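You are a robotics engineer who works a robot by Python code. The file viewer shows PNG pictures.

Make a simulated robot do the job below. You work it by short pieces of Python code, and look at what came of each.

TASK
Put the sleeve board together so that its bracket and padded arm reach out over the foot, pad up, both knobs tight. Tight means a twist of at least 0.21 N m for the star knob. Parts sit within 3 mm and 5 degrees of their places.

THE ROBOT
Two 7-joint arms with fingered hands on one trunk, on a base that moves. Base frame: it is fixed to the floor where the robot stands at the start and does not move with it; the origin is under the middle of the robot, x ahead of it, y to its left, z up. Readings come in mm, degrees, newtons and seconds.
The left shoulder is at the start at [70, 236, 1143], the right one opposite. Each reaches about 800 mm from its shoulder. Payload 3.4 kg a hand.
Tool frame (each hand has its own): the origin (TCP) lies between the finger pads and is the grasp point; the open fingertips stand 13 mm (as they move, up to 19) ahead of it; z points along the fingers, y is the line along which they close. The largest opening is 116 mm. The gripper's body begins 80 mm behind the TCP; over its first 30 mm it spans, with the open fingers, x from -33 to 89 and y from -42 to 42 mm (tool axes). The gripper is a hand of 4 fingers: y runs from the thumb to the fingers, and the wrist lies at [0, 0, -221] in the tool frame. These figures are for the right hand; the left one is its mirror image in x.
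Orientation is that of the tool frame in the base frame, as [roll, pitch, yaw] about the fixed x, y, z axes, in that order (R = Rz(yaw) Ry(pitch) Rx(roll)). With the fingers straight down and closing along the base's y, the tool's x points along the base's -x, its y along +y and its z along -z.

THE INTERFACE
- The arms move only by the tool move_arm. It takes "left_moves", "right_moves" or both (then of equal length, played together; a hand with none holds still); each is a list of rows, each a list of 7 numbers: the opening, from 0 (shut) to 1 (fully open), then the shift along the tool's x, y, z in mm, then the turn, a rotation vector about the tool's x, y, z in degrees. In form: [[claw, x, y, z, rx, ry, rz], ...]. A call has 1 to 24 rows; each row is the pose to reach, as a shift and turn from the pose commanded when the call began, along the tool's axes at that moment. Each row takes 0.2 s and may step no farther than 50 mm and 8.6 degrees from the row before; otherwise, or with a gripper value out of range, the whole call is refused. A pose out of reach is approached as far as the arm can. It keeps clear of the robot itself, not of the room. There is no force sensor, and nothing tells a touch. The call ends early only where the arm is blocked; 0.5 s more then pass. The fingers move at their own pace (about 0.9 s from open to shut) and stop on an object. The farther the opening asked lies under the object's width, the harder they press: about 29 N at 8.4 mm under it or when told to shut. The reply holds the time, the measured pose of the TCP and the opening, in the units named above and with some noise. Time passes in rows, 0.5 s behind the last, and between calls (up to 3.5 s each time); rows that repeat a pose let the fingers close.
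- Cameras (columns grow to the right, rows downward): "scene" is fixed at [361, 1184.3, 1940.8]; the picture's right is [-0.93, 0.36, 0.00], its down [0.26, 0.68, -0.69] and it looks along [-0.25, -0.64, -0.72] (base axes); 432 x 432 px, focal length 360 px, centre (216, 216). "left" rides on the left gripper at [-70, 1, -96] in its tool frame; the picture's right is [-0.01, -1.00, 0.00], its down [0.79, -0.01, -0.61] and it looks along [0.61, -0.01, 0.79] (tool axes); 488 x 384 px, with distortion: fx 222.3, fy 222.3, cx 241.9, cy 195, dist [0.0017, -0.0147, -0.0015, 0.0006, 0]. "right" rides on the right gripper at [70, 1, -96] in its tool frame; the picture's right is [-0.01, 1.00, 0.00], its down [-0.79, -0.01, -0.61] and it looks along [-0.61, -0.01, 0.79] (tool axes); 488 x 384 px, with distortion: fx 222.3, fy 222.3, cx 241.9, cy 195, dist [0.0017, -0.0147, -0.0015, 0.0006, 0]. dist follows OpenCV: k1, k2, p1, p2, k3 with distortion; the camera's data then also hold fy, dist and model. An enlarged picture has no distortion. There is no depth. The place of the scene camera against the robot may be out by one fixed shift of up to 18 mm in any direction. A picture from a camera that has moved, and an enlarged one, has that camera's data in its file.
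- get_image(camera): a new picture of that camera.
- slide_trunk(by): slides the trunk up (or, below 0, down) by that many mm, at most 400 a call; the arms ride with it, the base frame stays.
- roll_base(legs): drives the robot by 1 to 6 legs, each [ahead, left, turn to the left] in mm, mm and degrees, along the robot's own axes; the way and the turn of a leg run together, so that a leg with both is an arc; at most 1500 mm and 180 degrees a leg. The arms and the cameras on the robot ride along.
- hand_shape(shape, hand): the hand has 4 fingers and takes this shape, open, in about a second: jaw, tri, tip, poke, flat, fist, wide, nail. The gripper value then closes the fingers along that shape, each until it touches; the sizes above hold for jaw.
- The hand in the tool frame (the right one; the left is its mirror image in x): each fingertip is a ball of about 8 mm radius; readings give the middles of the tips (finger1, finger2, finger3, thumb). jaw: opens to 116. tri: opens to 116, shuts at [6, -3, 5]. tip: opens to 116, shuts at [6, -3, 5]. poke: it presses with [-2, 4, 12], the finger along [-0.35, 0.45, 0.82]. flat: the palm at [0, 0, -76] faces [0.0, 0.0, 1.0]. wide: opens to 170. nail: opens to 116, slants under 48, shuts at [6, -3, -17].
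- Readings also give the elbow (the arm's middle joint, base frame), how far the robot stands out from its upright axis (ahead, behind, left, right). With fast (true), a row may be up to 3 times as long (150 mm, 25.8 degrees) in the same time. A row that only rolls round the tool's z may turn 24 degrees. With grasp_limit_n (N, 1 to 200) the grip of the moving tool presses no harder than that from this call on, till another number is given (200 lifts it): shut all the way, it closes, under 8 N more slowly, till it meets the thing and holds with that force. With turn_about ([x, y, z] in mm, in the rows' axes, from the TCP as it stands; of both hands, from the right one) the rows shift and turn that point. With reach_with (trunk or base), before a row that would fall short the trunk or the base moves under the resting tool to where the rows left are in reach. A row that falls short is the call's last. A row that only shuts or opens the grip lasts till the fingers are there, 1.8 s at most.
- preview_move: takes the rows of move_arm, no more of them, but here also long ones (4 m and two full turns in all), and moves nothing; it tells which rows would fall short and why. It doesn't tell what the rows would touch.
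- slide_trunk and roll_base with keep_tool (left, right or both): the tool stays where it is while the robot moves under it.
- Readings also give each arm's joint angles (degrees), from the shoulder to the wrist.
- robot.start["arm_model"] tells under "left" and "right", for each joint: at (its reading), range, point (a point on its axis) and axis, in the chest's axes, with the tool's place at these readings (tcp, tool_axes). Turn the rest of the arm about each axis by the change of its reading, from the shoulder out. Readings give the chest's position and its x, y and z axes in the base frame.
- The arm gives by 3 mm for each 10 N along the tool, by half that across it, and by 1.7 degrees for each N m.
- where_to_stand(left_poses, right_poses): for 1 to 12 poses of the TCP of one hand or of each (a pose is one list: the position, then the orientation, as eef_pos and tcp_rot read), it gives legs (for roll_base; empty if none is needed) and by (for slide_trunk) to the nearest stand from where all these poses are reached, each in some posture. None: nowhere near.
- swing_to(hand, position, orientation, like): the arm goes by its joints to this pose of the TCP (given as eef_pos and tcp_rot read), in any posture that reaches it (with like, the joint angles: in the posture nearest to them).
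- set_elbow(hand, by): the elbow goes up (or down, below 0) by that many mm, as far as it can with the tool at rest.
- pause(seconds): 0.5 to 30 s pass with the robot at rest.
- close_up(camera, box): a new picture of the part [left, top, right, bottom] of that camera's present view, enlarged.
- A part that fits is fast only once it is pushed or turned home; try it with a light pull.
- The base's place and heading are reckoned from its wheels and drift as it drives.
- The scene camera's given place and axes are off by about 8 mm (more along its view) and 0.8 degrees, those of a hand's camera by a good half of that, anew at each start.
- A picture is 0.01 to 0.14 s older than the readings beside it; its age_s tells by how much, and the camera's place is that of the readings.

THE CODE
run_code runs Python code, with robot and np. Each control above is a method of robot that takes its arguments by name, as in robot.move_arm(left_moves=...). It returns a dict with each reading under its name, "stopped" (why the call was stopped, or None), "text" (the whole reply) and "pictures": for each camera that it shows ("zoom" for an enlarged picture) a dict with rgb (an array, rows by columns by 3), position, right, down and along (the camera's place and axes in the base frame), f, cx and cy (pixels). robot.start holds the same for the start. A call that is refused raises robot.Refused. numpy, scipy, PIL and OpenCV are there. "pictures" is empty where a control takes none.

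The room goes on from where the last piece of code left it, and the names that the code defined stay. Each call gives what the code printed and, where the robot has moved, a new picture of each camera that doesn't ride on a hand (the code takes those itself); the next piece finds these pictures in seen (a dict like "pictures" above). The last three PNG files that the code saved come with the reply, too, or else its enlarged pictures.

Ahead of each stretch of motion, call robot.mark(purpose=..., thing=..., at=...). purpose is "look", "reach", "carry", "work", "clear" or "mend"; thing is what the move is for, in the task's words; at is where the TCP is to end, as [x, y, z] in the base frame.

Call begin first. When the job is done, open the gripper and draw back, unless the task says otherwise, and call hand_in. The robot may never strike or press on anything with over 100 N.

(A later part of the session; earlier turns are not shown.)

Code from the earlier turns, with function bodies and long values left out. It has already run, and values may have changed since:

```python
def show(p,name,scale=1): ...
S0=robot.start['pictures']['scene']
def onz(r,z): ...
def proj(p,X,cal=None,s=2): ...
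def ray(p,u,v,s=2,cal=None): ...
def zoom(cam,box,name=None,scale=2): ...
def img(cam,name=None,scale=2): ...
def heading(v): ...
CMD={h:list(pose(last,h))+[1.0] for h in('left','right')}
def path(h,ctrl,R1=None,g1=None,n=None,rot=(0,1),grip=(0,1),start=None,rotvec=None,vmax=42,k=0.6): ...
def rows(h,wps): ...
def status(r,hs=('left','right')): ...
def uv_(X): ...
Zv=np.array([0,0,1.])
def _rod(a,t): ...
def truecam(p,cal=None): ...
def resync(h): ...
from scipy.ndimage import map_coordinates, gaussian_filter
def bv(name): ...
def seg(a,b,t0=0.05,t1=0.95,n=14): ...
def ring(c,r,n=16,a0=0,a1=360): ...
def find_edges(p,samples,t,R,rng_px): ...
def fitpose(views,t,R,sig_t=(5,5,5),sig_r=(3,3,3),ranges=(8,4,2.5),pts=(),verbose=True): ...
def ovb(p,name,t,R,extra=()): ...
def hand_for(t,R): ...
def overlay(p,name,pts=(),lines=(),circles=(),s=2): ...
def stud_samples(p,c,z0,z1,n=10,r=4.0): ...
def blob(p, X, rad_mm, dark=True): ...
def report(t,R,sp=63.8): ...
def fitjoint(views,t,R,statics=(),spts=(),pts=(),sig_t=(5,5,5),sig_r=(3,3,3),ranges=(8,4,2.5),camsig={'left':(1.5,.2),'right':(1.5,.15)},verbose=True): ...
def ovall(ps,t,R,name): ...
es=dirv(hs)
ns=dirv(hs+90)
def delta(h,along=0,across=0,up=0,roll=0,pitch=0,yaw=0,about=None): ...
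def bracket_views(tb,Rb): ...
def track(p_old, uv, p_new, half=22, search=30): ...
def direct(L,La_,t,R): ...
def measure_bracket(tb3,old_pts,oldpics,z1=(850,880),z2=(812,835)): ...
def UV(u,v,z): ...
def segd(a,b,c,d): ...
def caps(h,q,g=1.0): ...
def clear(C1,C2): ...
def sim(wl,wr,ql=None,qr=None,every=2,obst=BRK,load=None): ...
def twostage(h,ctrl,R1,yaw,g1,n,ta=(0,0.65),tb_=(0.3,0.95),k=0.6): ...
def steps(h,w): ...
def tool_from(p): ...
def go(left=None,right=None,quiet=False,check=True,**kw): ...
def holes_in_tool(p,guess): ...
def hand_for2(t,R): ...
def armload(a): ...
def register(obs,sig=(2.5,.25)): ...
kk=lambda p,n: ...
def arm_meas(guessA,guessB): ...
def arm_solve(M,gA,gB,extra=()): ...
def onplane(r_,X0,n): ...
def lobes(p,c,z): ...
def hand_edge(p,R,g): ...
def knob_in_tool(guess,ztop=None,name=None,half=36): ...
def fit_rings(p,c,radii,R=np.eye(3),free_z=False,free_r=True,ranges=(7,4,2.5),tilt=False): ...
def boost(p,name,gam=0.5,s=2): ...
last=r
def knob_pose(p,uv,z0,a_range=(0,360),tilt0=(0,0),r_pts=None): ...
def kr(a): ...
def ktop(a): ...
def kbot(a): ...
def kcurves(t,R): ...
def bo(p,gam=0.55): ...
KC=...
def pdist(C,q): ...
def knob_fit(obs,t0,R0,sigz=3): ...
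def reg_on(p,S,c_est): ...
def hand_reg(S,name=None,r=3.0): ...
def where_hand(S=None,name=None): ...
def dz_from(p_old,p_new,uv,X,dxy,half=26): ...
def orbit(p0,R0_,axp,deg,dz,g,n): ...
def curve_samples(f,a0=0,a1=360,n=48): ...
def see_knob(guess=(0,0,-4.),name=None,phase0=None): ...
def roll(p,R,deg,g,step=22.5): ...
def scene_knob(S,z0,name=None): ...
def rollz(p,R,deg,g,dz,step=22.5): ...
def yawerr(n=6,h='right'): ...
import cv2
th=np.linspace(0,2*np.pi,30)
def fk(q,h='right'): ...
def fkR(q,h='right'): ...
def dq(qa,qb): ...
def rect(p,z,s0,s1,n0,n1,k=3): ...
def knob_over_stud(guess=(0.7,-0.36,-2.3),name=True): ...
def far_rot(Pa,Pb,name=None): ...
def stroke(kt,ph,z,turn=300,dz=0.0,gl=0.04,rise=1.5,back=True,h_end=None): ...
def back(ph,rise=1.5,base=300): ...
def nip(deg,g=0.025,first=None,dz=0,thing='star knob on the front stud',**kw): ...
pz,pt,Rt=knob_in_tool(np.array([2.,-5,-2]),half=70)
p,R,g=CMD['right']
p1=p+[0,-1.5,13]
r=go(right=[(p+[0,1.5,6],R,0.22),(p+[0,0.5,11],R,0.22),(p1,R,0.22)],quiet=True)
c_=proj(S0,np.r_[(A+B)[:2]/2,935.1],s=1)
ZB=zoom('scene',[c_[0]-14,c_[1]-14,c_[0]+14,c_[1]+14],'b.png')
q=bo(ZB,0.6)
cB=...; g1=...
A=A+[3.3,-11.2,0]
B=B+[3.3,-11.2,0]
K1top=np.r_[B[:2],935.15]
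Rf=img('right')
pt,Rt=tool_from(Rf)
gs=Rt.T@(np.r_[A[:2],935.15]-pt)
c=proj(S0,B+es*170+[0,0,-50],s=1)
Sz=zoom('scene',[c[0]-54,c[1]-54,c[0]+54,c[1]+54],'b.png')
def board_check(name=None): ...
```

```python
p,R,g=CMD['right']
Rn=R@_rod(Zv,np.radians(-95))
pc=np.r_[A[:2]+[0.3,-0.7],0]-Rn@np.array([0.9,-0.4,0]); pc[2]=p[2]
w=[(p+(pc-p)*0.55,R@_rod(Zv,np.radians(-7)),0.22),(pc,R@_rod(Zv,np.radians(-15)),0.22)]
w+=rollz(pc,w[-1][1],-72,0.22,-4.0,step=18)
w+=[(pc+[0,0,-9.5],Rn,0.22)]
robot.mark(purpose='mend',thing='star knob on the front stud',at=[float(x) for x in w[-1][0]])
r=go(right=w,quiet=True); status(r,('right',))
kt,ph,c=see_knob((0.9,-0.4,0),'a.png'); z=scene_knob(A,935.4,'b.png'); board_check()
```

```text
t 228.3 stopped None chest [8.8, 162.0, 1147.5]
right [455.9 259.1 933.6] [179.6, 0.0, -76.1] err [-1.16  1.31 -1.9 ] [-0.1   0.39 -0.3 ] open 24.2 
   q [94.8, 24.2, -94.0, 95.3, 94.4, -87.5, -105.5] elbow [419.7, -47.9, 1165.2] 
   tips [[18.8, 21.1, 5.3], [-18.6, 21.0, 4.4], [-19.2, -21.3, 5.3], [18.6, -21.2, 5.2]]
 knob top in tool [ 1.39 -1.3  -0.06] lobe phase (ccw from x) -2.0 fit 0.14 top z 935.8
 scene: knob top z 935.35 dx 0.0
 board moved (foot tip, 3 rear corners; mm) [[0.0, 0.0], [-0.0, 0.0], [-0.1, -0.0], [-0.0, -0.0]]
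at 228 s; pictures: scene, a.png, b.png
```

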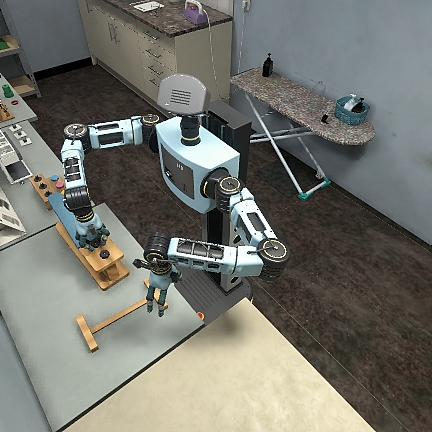

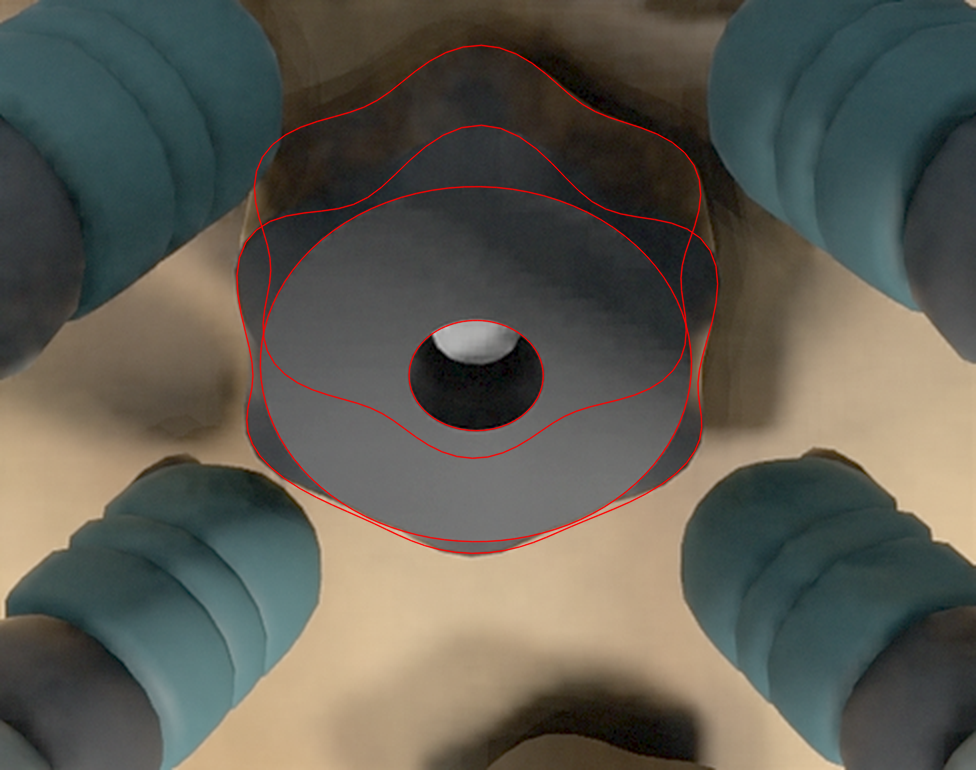

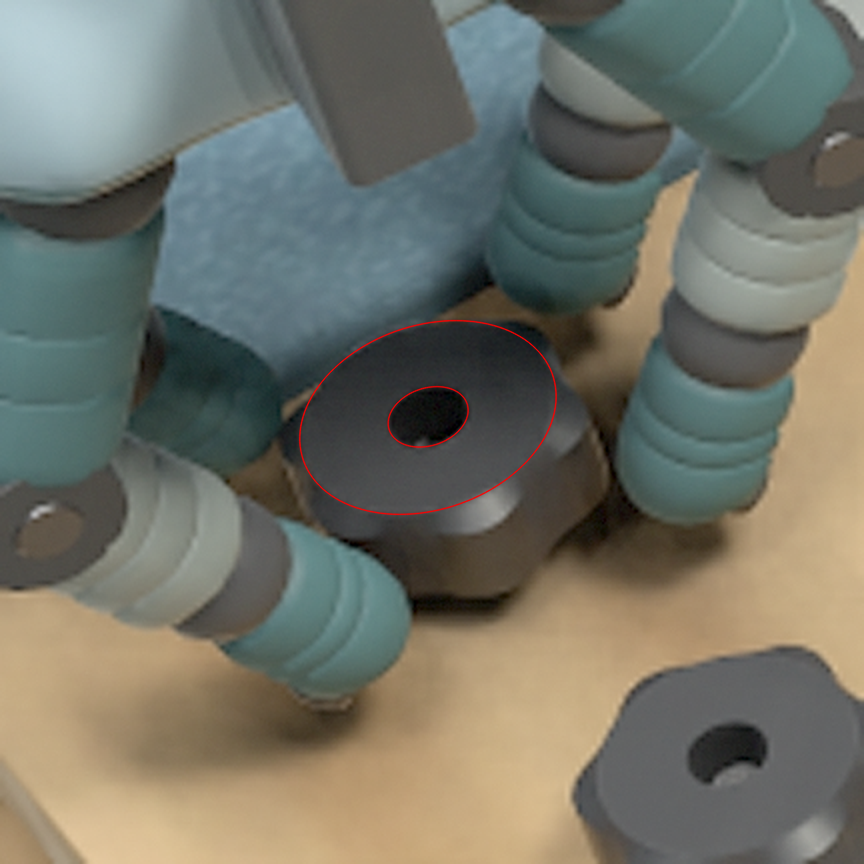

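```python
p,R,g=CMD['right']; p1=p+R@np.array([0.3,-0.7,3.0])
I1,kt,ph=nip(60,g=0.035,first=[(p1,R,0.17),(p1,R,0.035)],grasp_limit_n=13); board_check()
```

```text
t 230.7 None lag: tcp 0.10 joints 0.15 cam 0.01 pos err [ 0.19  0.33 -1.9 ] q7 -46.0 
 tips [[18.9, 11.0, 3.6], [-18.7, 9.8, 3.7], [-19.4, -10.6, 3.1], [19.2, -9.9, 3.1]]
 knob top in tool [ 1.15 -0.7  -4.05] lobe phase (ccw from x) 7.0 fit 0.11 top z 934.4
 lobes at 51.2 hand heading -135.8
 board moved (foot tip, 3 rear corners; mm) [[0.0, 0.0], [-0.0, 0.0], [-0.1, 0.0], [0.0, 0.1]]
at 231 s; pictures: scene, a.png
```

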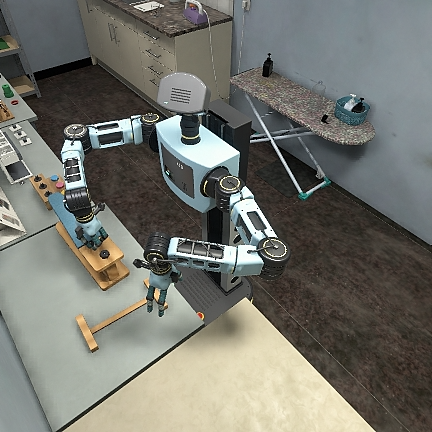

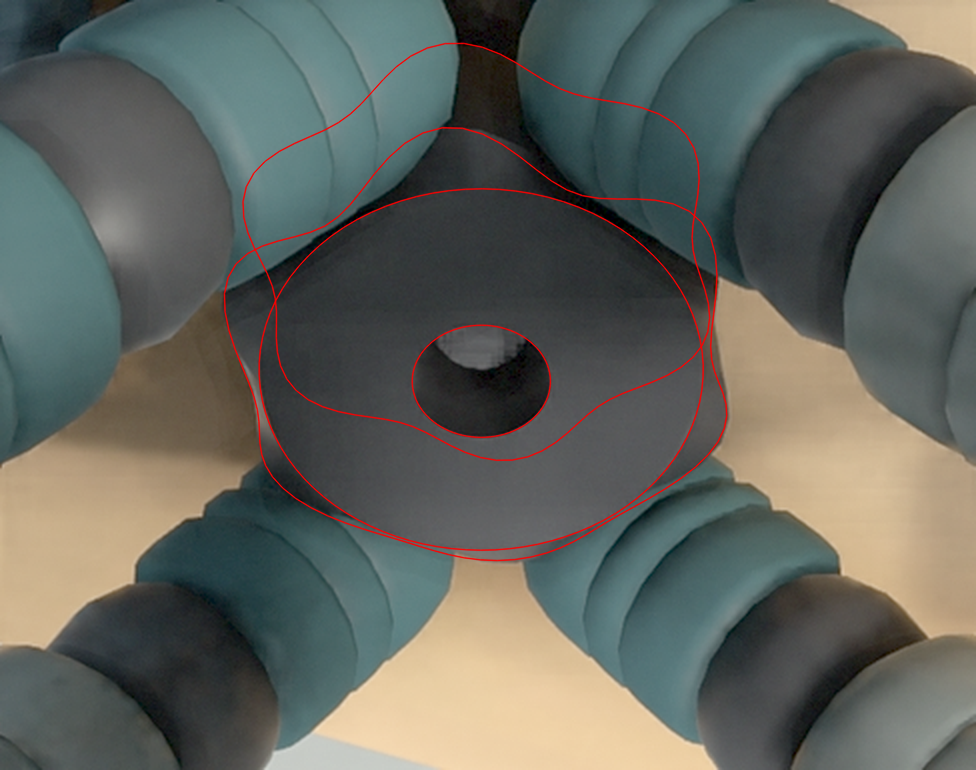

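```python
I2,kt,ph=nip(45,g=0.035); board_check()
```

```text
t 232.3 None lag: tcp 0.40 joints 0.38 cam 0.17 pos err [ 0.59  0.33 -2.1 ] q7 -1.2 
 tips [[19.6, 9.4, 3.1], [-18.7, 9.8, 3.7], [-18.8, -9.5, 3.5], [19.2, -9.9, 3.1]]
 knob top in tool [ 1.07 -0.62 -4.25] lobe phase (ccw from x) 12.0 fit 0.14 top z 934.4
 lobes at 11.2 hand heading 179.2
 board moved (foot tip, 3 rear corners; mm) [[0.0, 0.0], [0.0, 0.0], [-0.1, -0.0], [0.0, 0.1]]
at 232 s; pictures: scene, a.png
```

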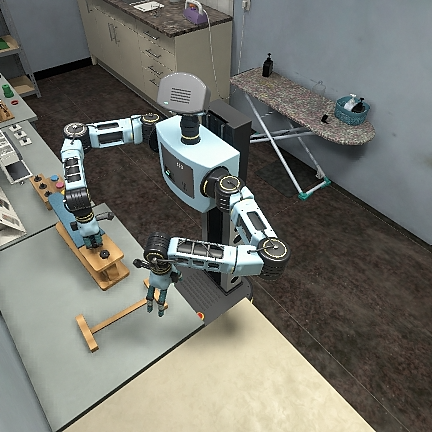

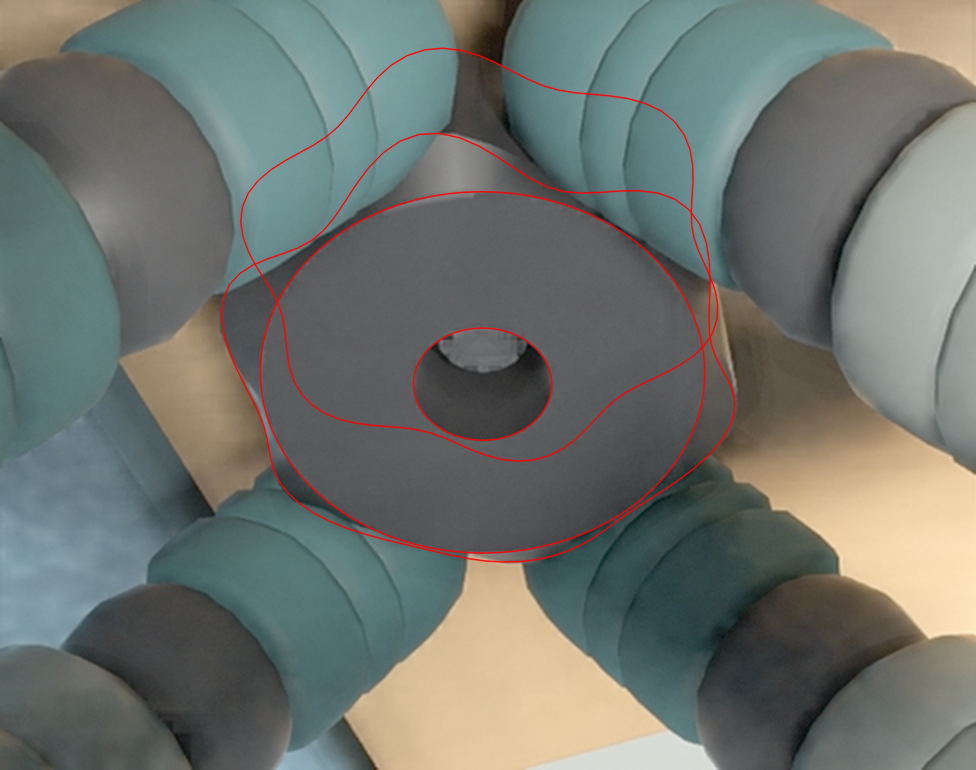

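```python
I3,kt,ph=nip(35,g=0.035,grasp_limit_n=18); board_check()
```

```text
t 233.6 None lag: tcp 0.80 joints 0.87 cam 0.60 pos err [-0.11  0.93 -2.3 ] q7 33.5 
 tips [[19.0, 8.6, 3.6], [-19.8, 8.9, 3.2], [-18.8, -7.1, 3.3], [19.3, -9.4, 1.6]]
 knob top in tool [ 1.1  -0.33 -4.69] lobe phase (ccw from x) 17.0 fit 0.11 top z 934.5
 lobes at 41.2 hand heading 144.2
 board moved (foot tip, 3 rear corners; mm) [[-0.0, -0.0], [-0.0, 0.0], [-0.1, -0.0], [0.0, 0.1]]
at 234 s; pictures: scene, a.png
```

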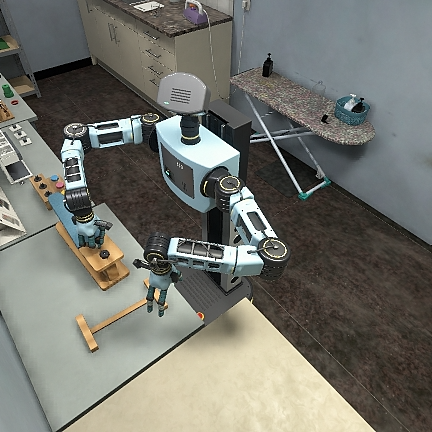

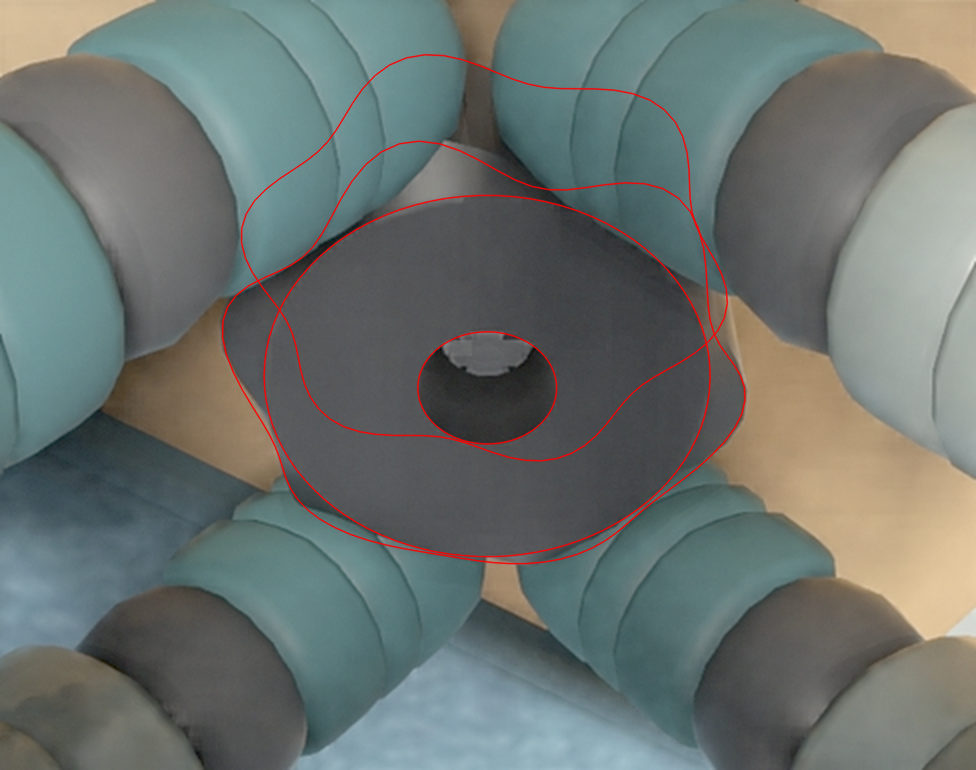

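```python
I4,kt,ph=nip(18,g=0.035); board_check()
```

```text
t 234.7 None lag: tcp 0.90 joints 1.01 cam 0.77 pos err [-0.01  0.93 -2.3 ] q7 51.4 
 tips [[19.0, 8.6, 3.6], [-19.8, 8.9, 3.2], [-18.8, -7.1, 3.3], [19.3, -8.8, 3.2]]
 knob top in tool [ 1.02 -0.39 -4.61] lobe phase (ccw from x) 18.0 fit 0.12 top z 933.9
 lobes at 24.2 hand heading 126.2
 board moved (foot tip, 3 rear corners; mm) [[0.0, 0.0], [0.0, 0.0], [-0.1, -0.1], [0.0, 0.1]]
at 235 s; pictures: scene, a.png
```

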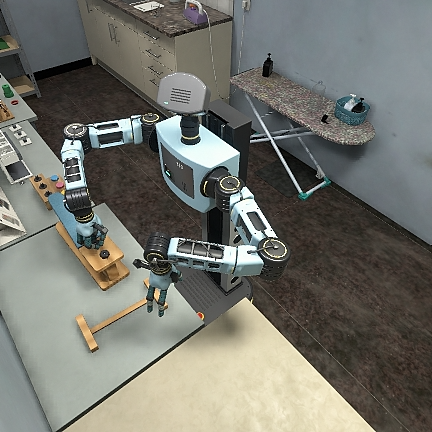

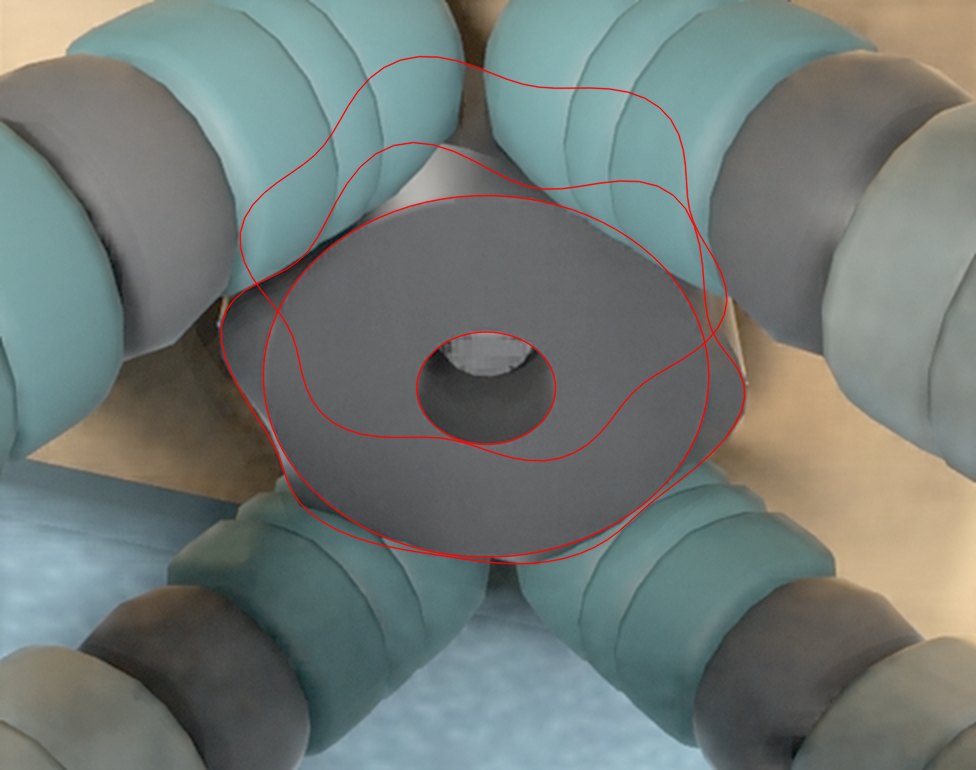

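```python
Rt=CMD['right'][1]; pt=np.r_[A[:2],935.0]-Rt@kt
c_=proj(S0,np.r_[A[:2],922],s=1); ZN=zoom('scene',[c_[0]-8,c_[1]-8,c_[0]+8,c_[1]+8]); q=bo(ZN,0.6); q.pop('_f',None)
tips=np.array(last['right_fingertips']); cur=[]
o,_=truecam(ZN)
for t_ in tips[[0,3]]:
    c=pt+Rt@t_; d=(c-o)/np.linalg.norm(c-o); e1=np.cross(d,Zv); e1/=np.linalg.norm(e1); e2=np.cross(d,e1)
    cur.append(c+8*(np.outer(np.cos(th),e1)+np.outer(np.sin(th),e2)))
    cur.append(np.array([np.r_[(pt+Rt@(t_+[dx,0,0]))[:2],916.5] for dx in (-5,5)]))
overlay(q,'a.png',circles=cur); show(q,'b.png'); print(pt,tips)
```

```text
[458.29 257.13 930.39] [[ 19.    8.6   3.6]
 [-19.8   8.9   3.2]
 [-18.8  -7.1   3.3]
 [ 19.3  -8.8   3.2]]
at 235 s; pictures: a.png, b.png
```

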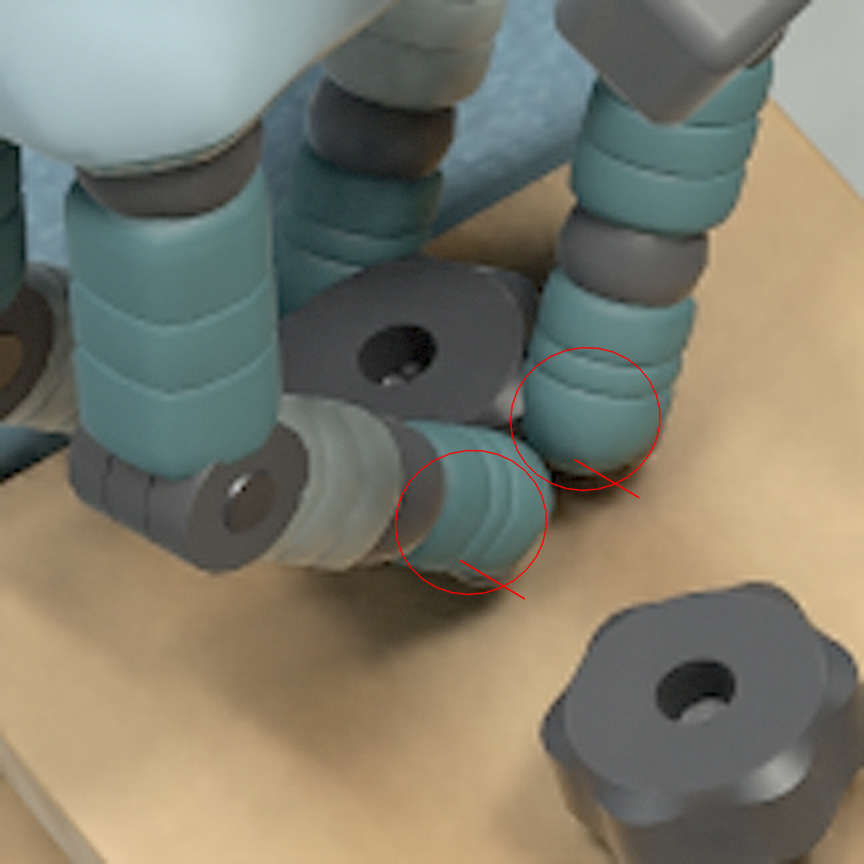

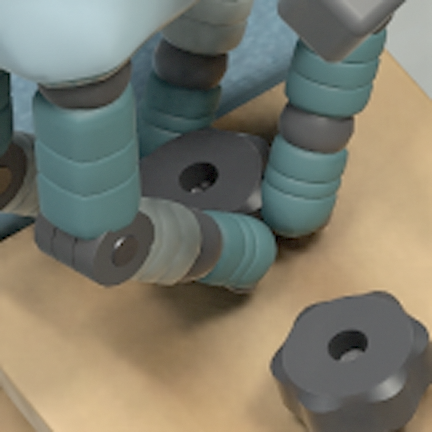

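```python
def hole_z(S_,z0,n=3):
    out=[]
    for i in range(n):
        c_=proj(S0,np.r_[S_[:2],z0],s=1); Z_=zoom('scene',[c_[0]-6-i,c_[1]-6-i,c_[0]+6+i,c_[1]+6+i]); q=bo(Z_,0.6); q.pop('_f',None)
        c,_,_,e=fit_rings(q,np.r_[S_[:2],z0],[4.35],free_r=False,ranges=(6,4,2.5)); o,_=truecam(q); d=c-o
        t=((S_[:2]-o[:2])@d[:2])/(d[:2]@d[:2]); X=o+t*d; out.append([X[2],np.linalg.norm(X[:2]-S_[:2]),e])
    overlay(q,'a.png',circles=[c+4.35*np.c_[np.cos(th),np.sin(th),0*th]])
    return np.array(out)
print(hole_z(B,935.2)); print(hole_z(A,935.1))
for S_ in (B,A): scene_knob(S_,935.2)
c_=proj(S0,pt+Rt@np.array([19,0,9]),s=1); ZN=zoom('scene',[c_[0]-4,c_[1]-4,c_[0]+4,c_[1]+4]); q=bo(ZN,0.45); show(q,'b.png',2)
```

```text
[[934.94   0.03   0.27]
 [934.94   0.03   0.3 ]
 [934.94   0.02   0.29]]
[[934.95   0.02   0.25]
 [934.95   0.02   0.25]
 [934.95   0.03   0.24]]
 scene: knob top z 935.10 dx 0.0
 scene: knob top z 935.05 dx -0.1
at 235 s; pictures: a.png, b.png
```

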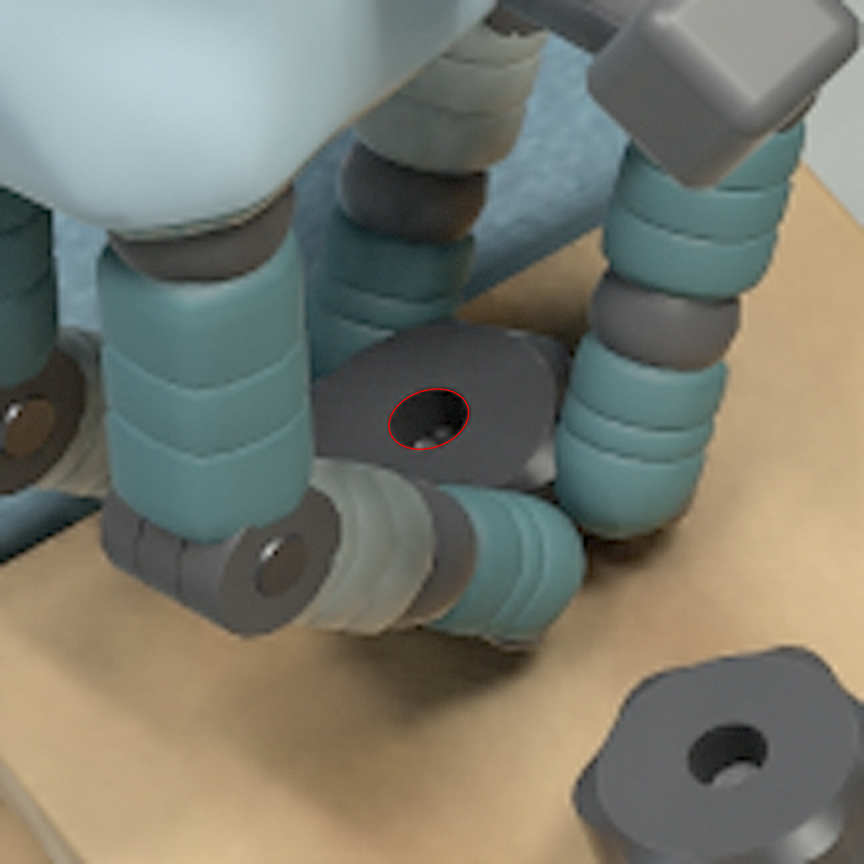

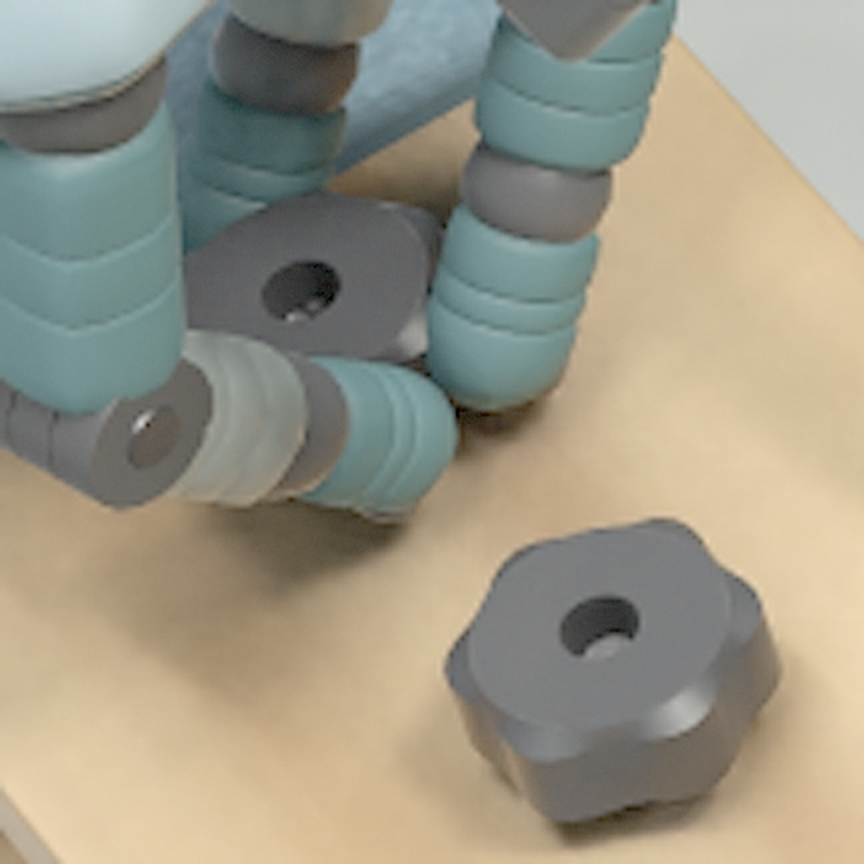

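```python
p,R,g=CMD['right']
robot.mark(purpose='clear',thing='star knob on the front stud',at=[float(x) for x in p])
Ia=img('right')
r=go(right=[(p,R,0.21)],quiet=True); status(r,('right',))
Ib=img('right','c.png'); far_rot(Ia,Ib); kt,ph,c=see_knob((0.8,0,-2.8),'a.png'); board_check()
print('lobes',(heading(R[:,0])+ph)%60)
# lobes of knob 1 from the scene camera
c_=proj(S0,K1top,s=1); Z_=zoom('scene',[c_[0]-7,c_[1]-7,c_[0]+7,c_[1]+7]); q=bo(Z_,0.6); q.pop('_f',None)
I_=gaussian_filter(q['rgb'].astype(float).mean(2),1.5); G_=np.hypot(*np.gradient(I_)); sc=[]
for a in range(60):
    uv=proj(q,np.r_[KC['top'],KC['bot']]@_rod(Zv,np.radians(a)).T+np.r_[B[:2],935.0],s=1)-0.5; sc.append(map_coordinates(G_,[uv[:,1],uv[:,0]],order=1,mode='nearest').mean())
a1=int(np.argmax(sc)); print('knob 1 lobes',a1); overlay(q,'b.png',circles=kcurves(np.r_[B[:2],935.0],_rod(Zv,np.radians(a1)))[:4])
```

```text
t 236.2 stopped None chest [9.3, 161.9, 1151.8]
right [458.4 258.1 930.5] [179.9, -0.2, 126.3] err [ 0.59  0.43 -2.  ] [0.22 0.04 0.1 ] open 25.5 
   q [94.1, 24.4, -94.6, 95.5, 93.4, -86.4, 52.3] elbow [418.6, -46.5, 1168.5] 
   tips [[19.0, 21.0, 2.7], [-18.4, 20.5, 4.4], [-20.1, -21.1, 4.3], [19.3, -20.2, 4.4]]
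 camera turned [0.097, 0.005, -0.994] +- 0.021 shifted [1.13, 0.69, 1.35] n 139 med px 0.359
 knob top in tool [ 1.06 -0.45 -3.63] lobe phase (ccw from x) 20.0 fit 0.09 top z 935.6
 board moved (foot tip, 3 rear corners; mm) [[0.0, -0.0], [0.0, 0.0], [-0.1, -0.1], [0.0, -0.0]]
lobes 26.19999999999999
knob 1 lobes 54
at 236 s; pictures: scene, c.png, a.png, b.png
```

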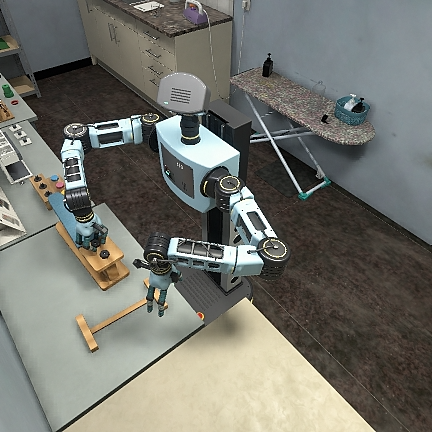

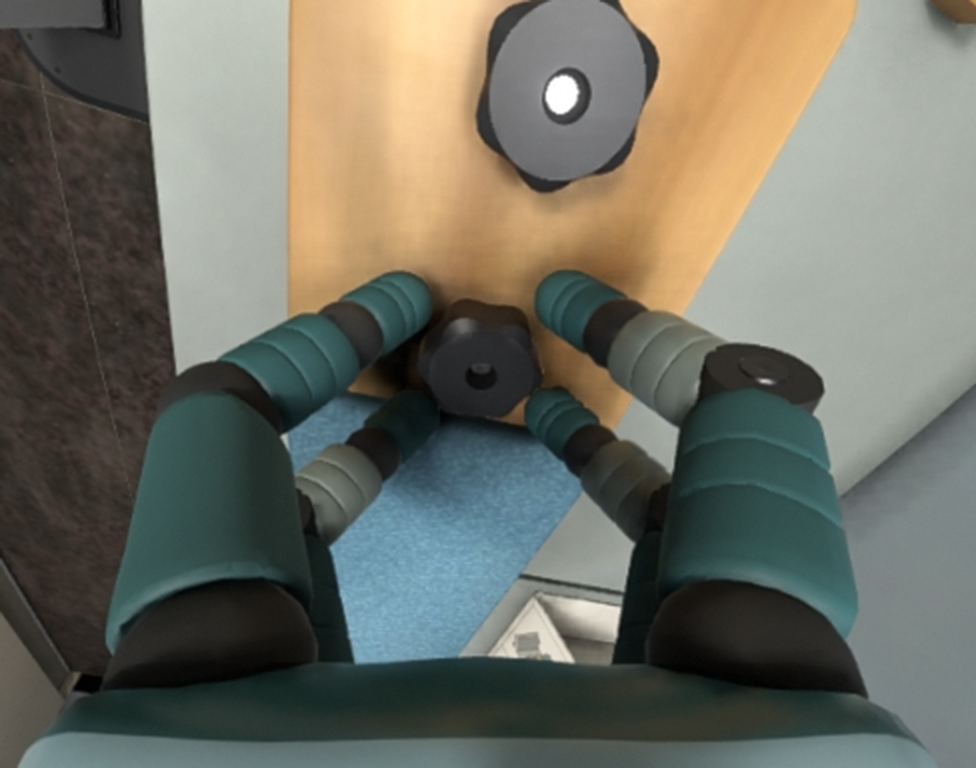

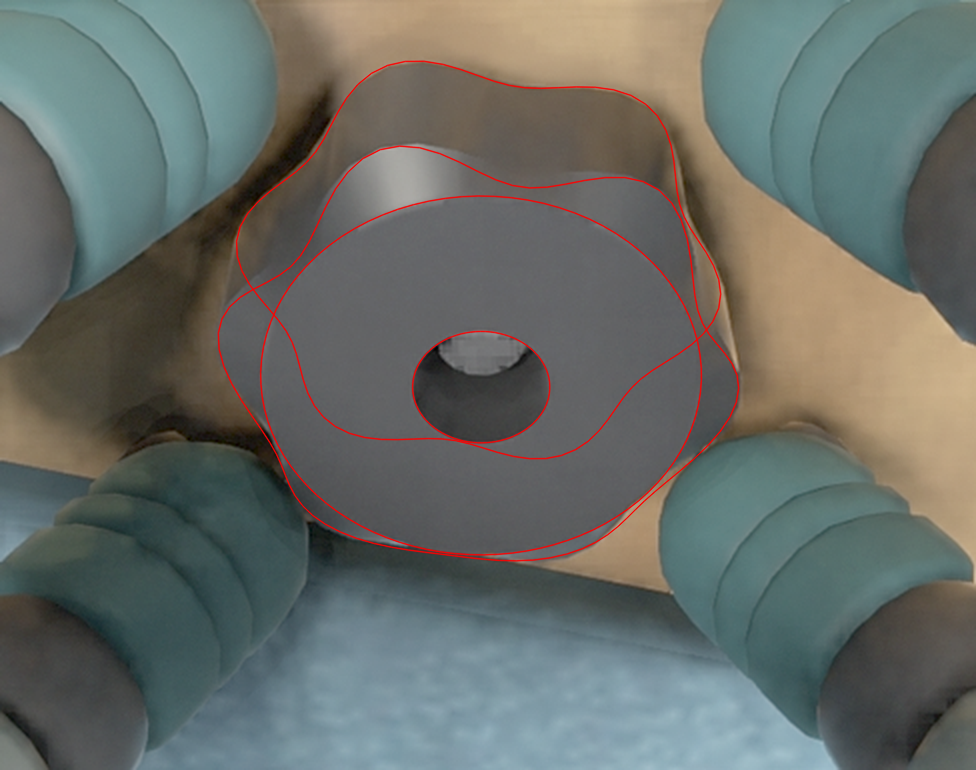

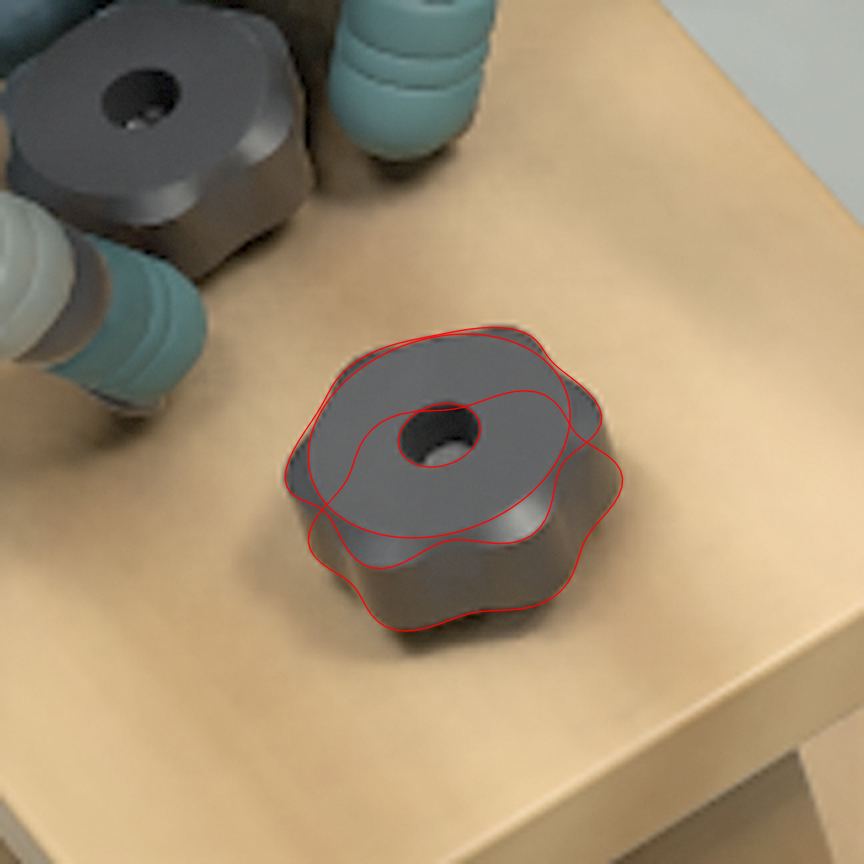

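```python
p,R,g=CMD['right']
Rn=R@_rod(Zv,np.radians(10.2)); pB=np.r_[B[:2]+[0.4,-0.3],933.8]
w=path('right',[p+[0,0,34],p+[0,0,36],pB+[0,0,36],pB+[0,0,34],pB],Rn,0.25,n=9,rot=(0.15,0.8),grip=(0.2,0.6))
for a in w: print(a[0].round(1),round((a[0]-B)@es,1))
robot.mark(purpose='reach',thing='star knob on the rear stud',at=[float(x) for x in pB])
r=go(right=w,quiet=True); status(r,('right',))
kt,ph,c=see_knob((0.8,-0.4,-1.5),'a.png'); board_check()
```

```text
[457.8 257.7 939.6] 64.0
[457.3 258.9 950.5] 62.8
[454.4 266.2 961.1] 54.9
[449.1 279.7 965.7] 40.4
[443.2 294.4 966. ] 24.6
[437.8 308.  962.2] 9.9
[434.8 315.6 951.8] 1.7
[434.3 316.8 940.9] 0.5
[434.3 316.8 933.8] 0.4
t 238.5 stopped None chest [7.8, 162.2, 1148.5]
right [435.4 315.7 933.9] [180.0, -0.2, 116.2] err [ 1.09 -1.15  0.1 ] [0.18 0.09 0.2 ] open 28.7 
   q [95.3, 12.5, -94.9, 87.0, 95.3, -86.3, 65.5] elbow [413.3, 13.3, 1169.1] 
   tips [[18.3, 22.3, 4.6], [-19.7, 22.1, 5.9], [-18.2, -21.5, 4.1], [18.9, -21.8, 5.1]]
 knob top in tool [ 2.39  0.05 -0.87] lobe phase (ccw from x) -1.0 fit 0.17 top z 934.2
 board moved (foot tip, 3 rear corners; mm) [[-0.0, -0.0], [0.0, -0.0], [0.1, -0.1], [0.1, -0.3]]
at 239 s; pictures: scene, a.png
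```

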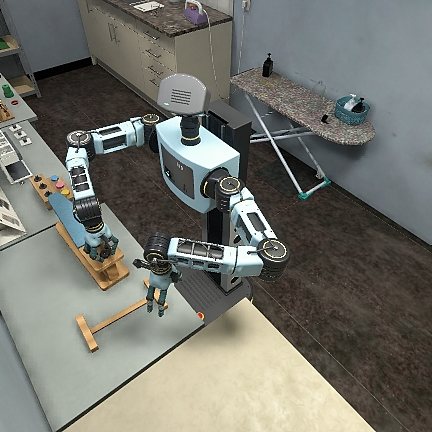

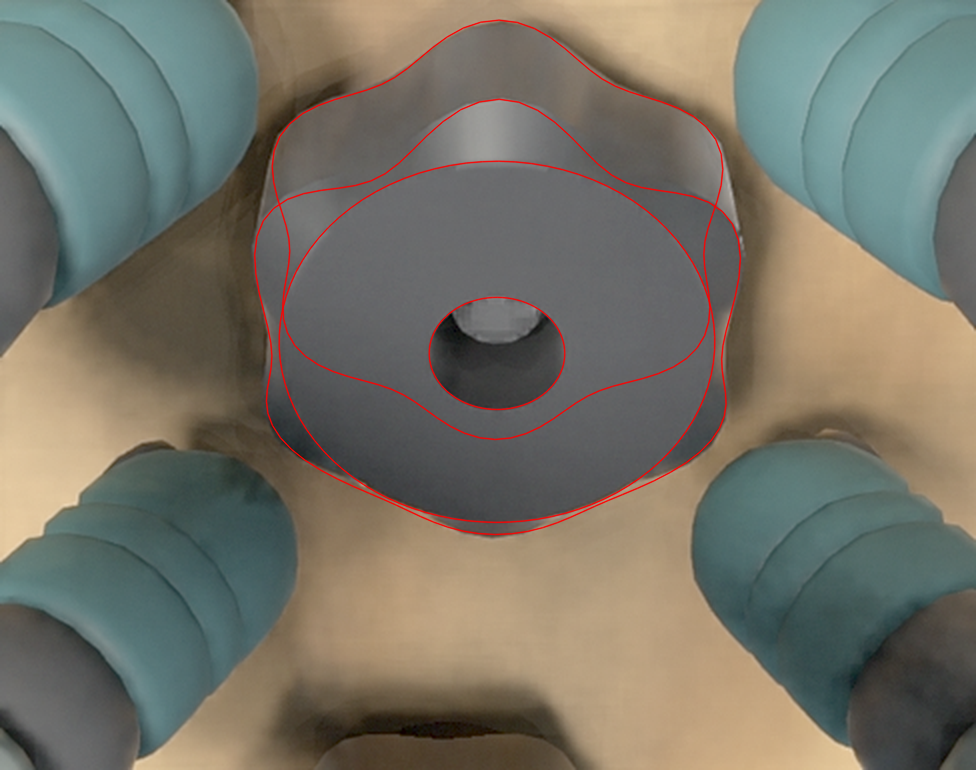

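```python
p,R,g=CMD['right']; p1=p+R@np.array([1.3,0.4,1.1])
I1,kt,ph=nip(35,g=0.035,first=[(p1,R,0.17),(p1,R,0.035)],thing='star knob on the rear stud',grasp_limit_n=14); board_check()
```

```text
t 240.7 None lag: tcp 0.60 joints 0.56 cam 0.34 pos err [ 0.4   0.21 -1.6 ] q7 100.1 
 tips [[19.2, 8.3, 1.8], [-18.8, 9.8, 4.0], [-18.8, -9.1, 1.9], [18.7, -10.2, 2.9]]
 knob top in tool [ 0.86 -0.43 -4.23] lobe phase (ccw from x) 16.0 fit 0.09 top z 934.6
 lobes at 37.0 hand heading 81.0
 board moved (foot tip, 3 rear corners; mm) [[-0.0, 0.0], [0.0, 0.0], [-0.0, -0.0], [0.0, 0.1]]
at 241 s; pictures: scene, a.png
```

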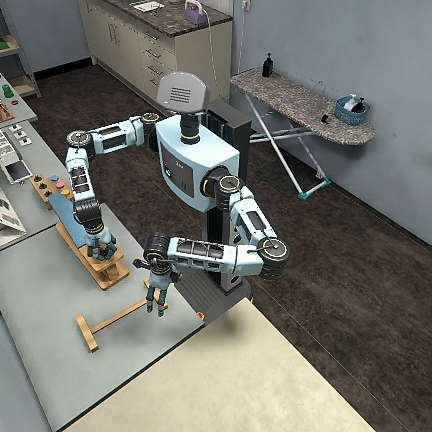

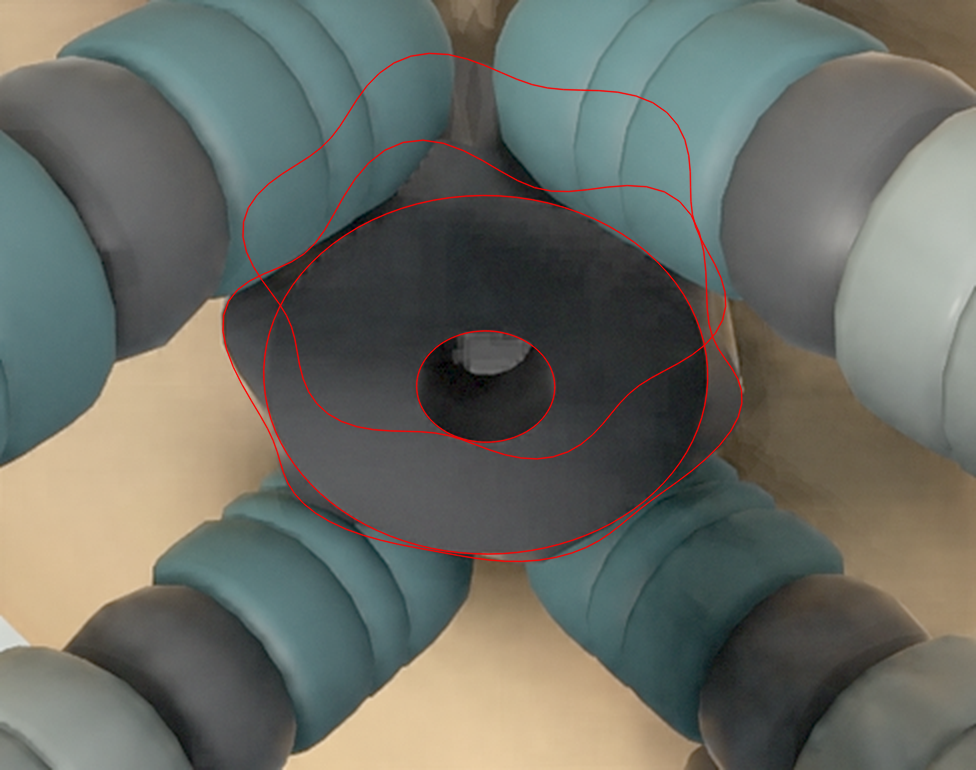

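```python
I2,kt,ph=nip(28,g=0.035,thing='star knob on the rear stud',grasp_limit_n=18); board_check()
```

```text
t 242.1 None lag: tcp 0.80 joints 0.85 cam 0.66 pos err [ 0.1   0.11 -1.9 ] q7 128.0 
 tips [[19.2, 8.3, 1.8], [-18.5, 10.1, 2.9], [-18.5, -8.4, 2.0], [18.8, -8.5, 2.3]]
 knob top in tool [ 0.8  -0.12 -4.3 ] lobe phase (ccw from x) 18.0 fit 0.1 top z 934.7
 lobes at 11.0 hand heading 53.0
 board moved (foot tip, 3 rear corners; mm) [[-0.0, 0.0], [0.0, 0.0], [0.0, -0.0], [-0.0, -0.0]]
at 242 s; pictures: scene, a.png
```

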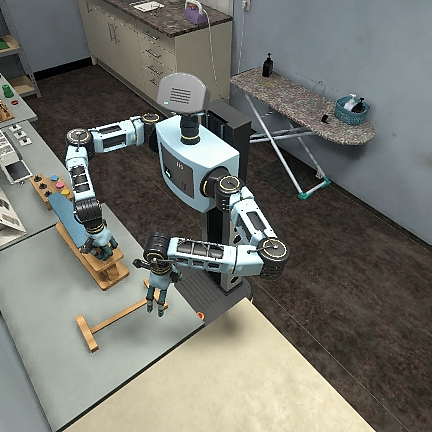

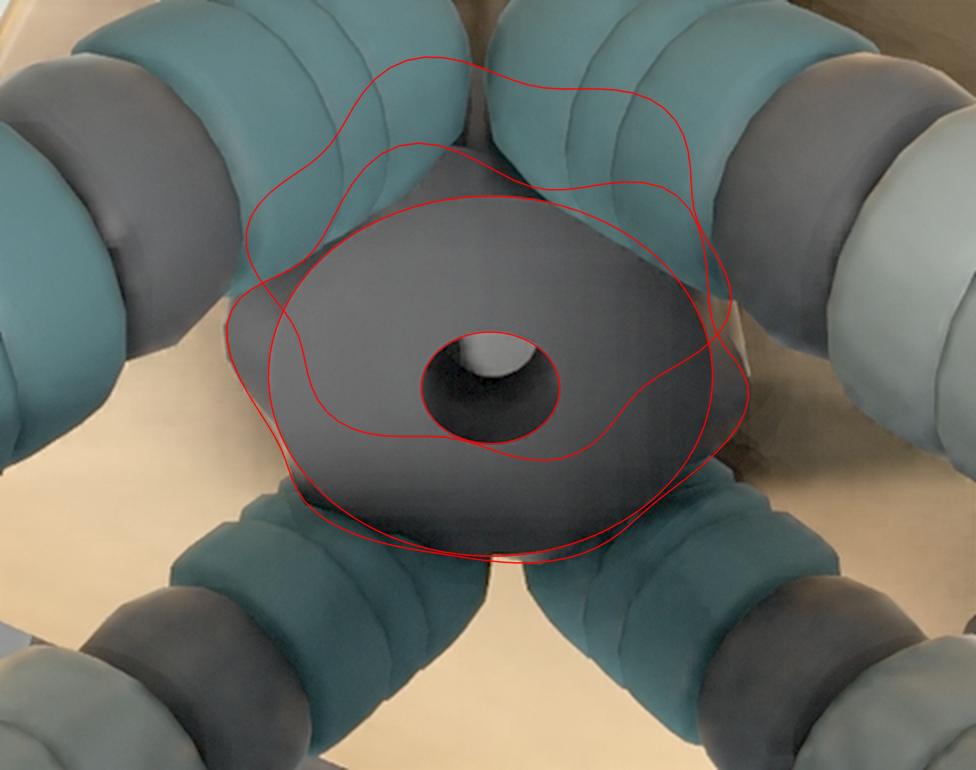

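```python
p,R,g=CMD['right']
robot.mark(purpose='clear',thing='star knob on the rear stud',at=[float(x) for x in p])
Ia=img('right')
r=go(right=[(p,R,0.25)],quiet=True); status(r,('right',))
Ib=img('right','c.png'); far_rot(Ia,Ib); kt,ph,c=see_knob((0.8,0,-2.3),'a.png'); board_check()
print('lobes',(heading(R[:,0])+ph)%60)
pe=UV(430,-150,1075); print(pe,uv_(p))
w=path('right',[p+[0,0,80],p+[0,0,130],pe],R@_rod(Zv,np.radians(-40)),1.0,rot=(0.2,1),grip=(0.25,0.9))
print(len(w),robot.preview_move(right_moves=rows('right',w))['text'][:300])
```

```text
t 243.5 stopped None chest [8.7, 163.7, 1151.8]
right [433.6 320.8 932.1] [-179.8, -0.2, 53.1] err [-0.5   2.61 -0.6 ] [0.28 0.04 0.1 ] open 29.2 
   q [96.8, 11.7, -97.6, 86.6, 97.0, -83.9, 128.6] elbow [414.4, 13.9, 1183.7] 
   tips [[18.7, 22.7, 4.6], [-19.4, 22.8, 5.1], [-19.4, -22.4, 4.8], [17.5, -22.1, 5.6]]
 camera turned [0.131, 0.018, -0.882] +- 0.007 shifted [0.3, 0.89, 1.19] n 158 med px 0.196
 knob top in tool [-0.36  1.3  -3.18] lobe phase (ccw from x) 20.0 fit 0.1 top z 934.5
 board moved (foot tip, 3 rear corners; mm) [[-0.0, 0.0], [0.0, 0.0], [0.0, -0.1], [-0.0, -0.1]]
lobes 13.0
[ 455.2   -13.75 1075.  ] [509.7  172.93 932.7 ]
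13 every row is in reach
right fingertips at the last pose, as now bent (base frame): [[478.0, 7.0, 1069.0], [480.0, -31.0, 1068.0], [434.0, -34.0, 1069.0], [433.0, 3.0, 1068.0]]
at 243 s; pictures: scene, c.png, a.png
```

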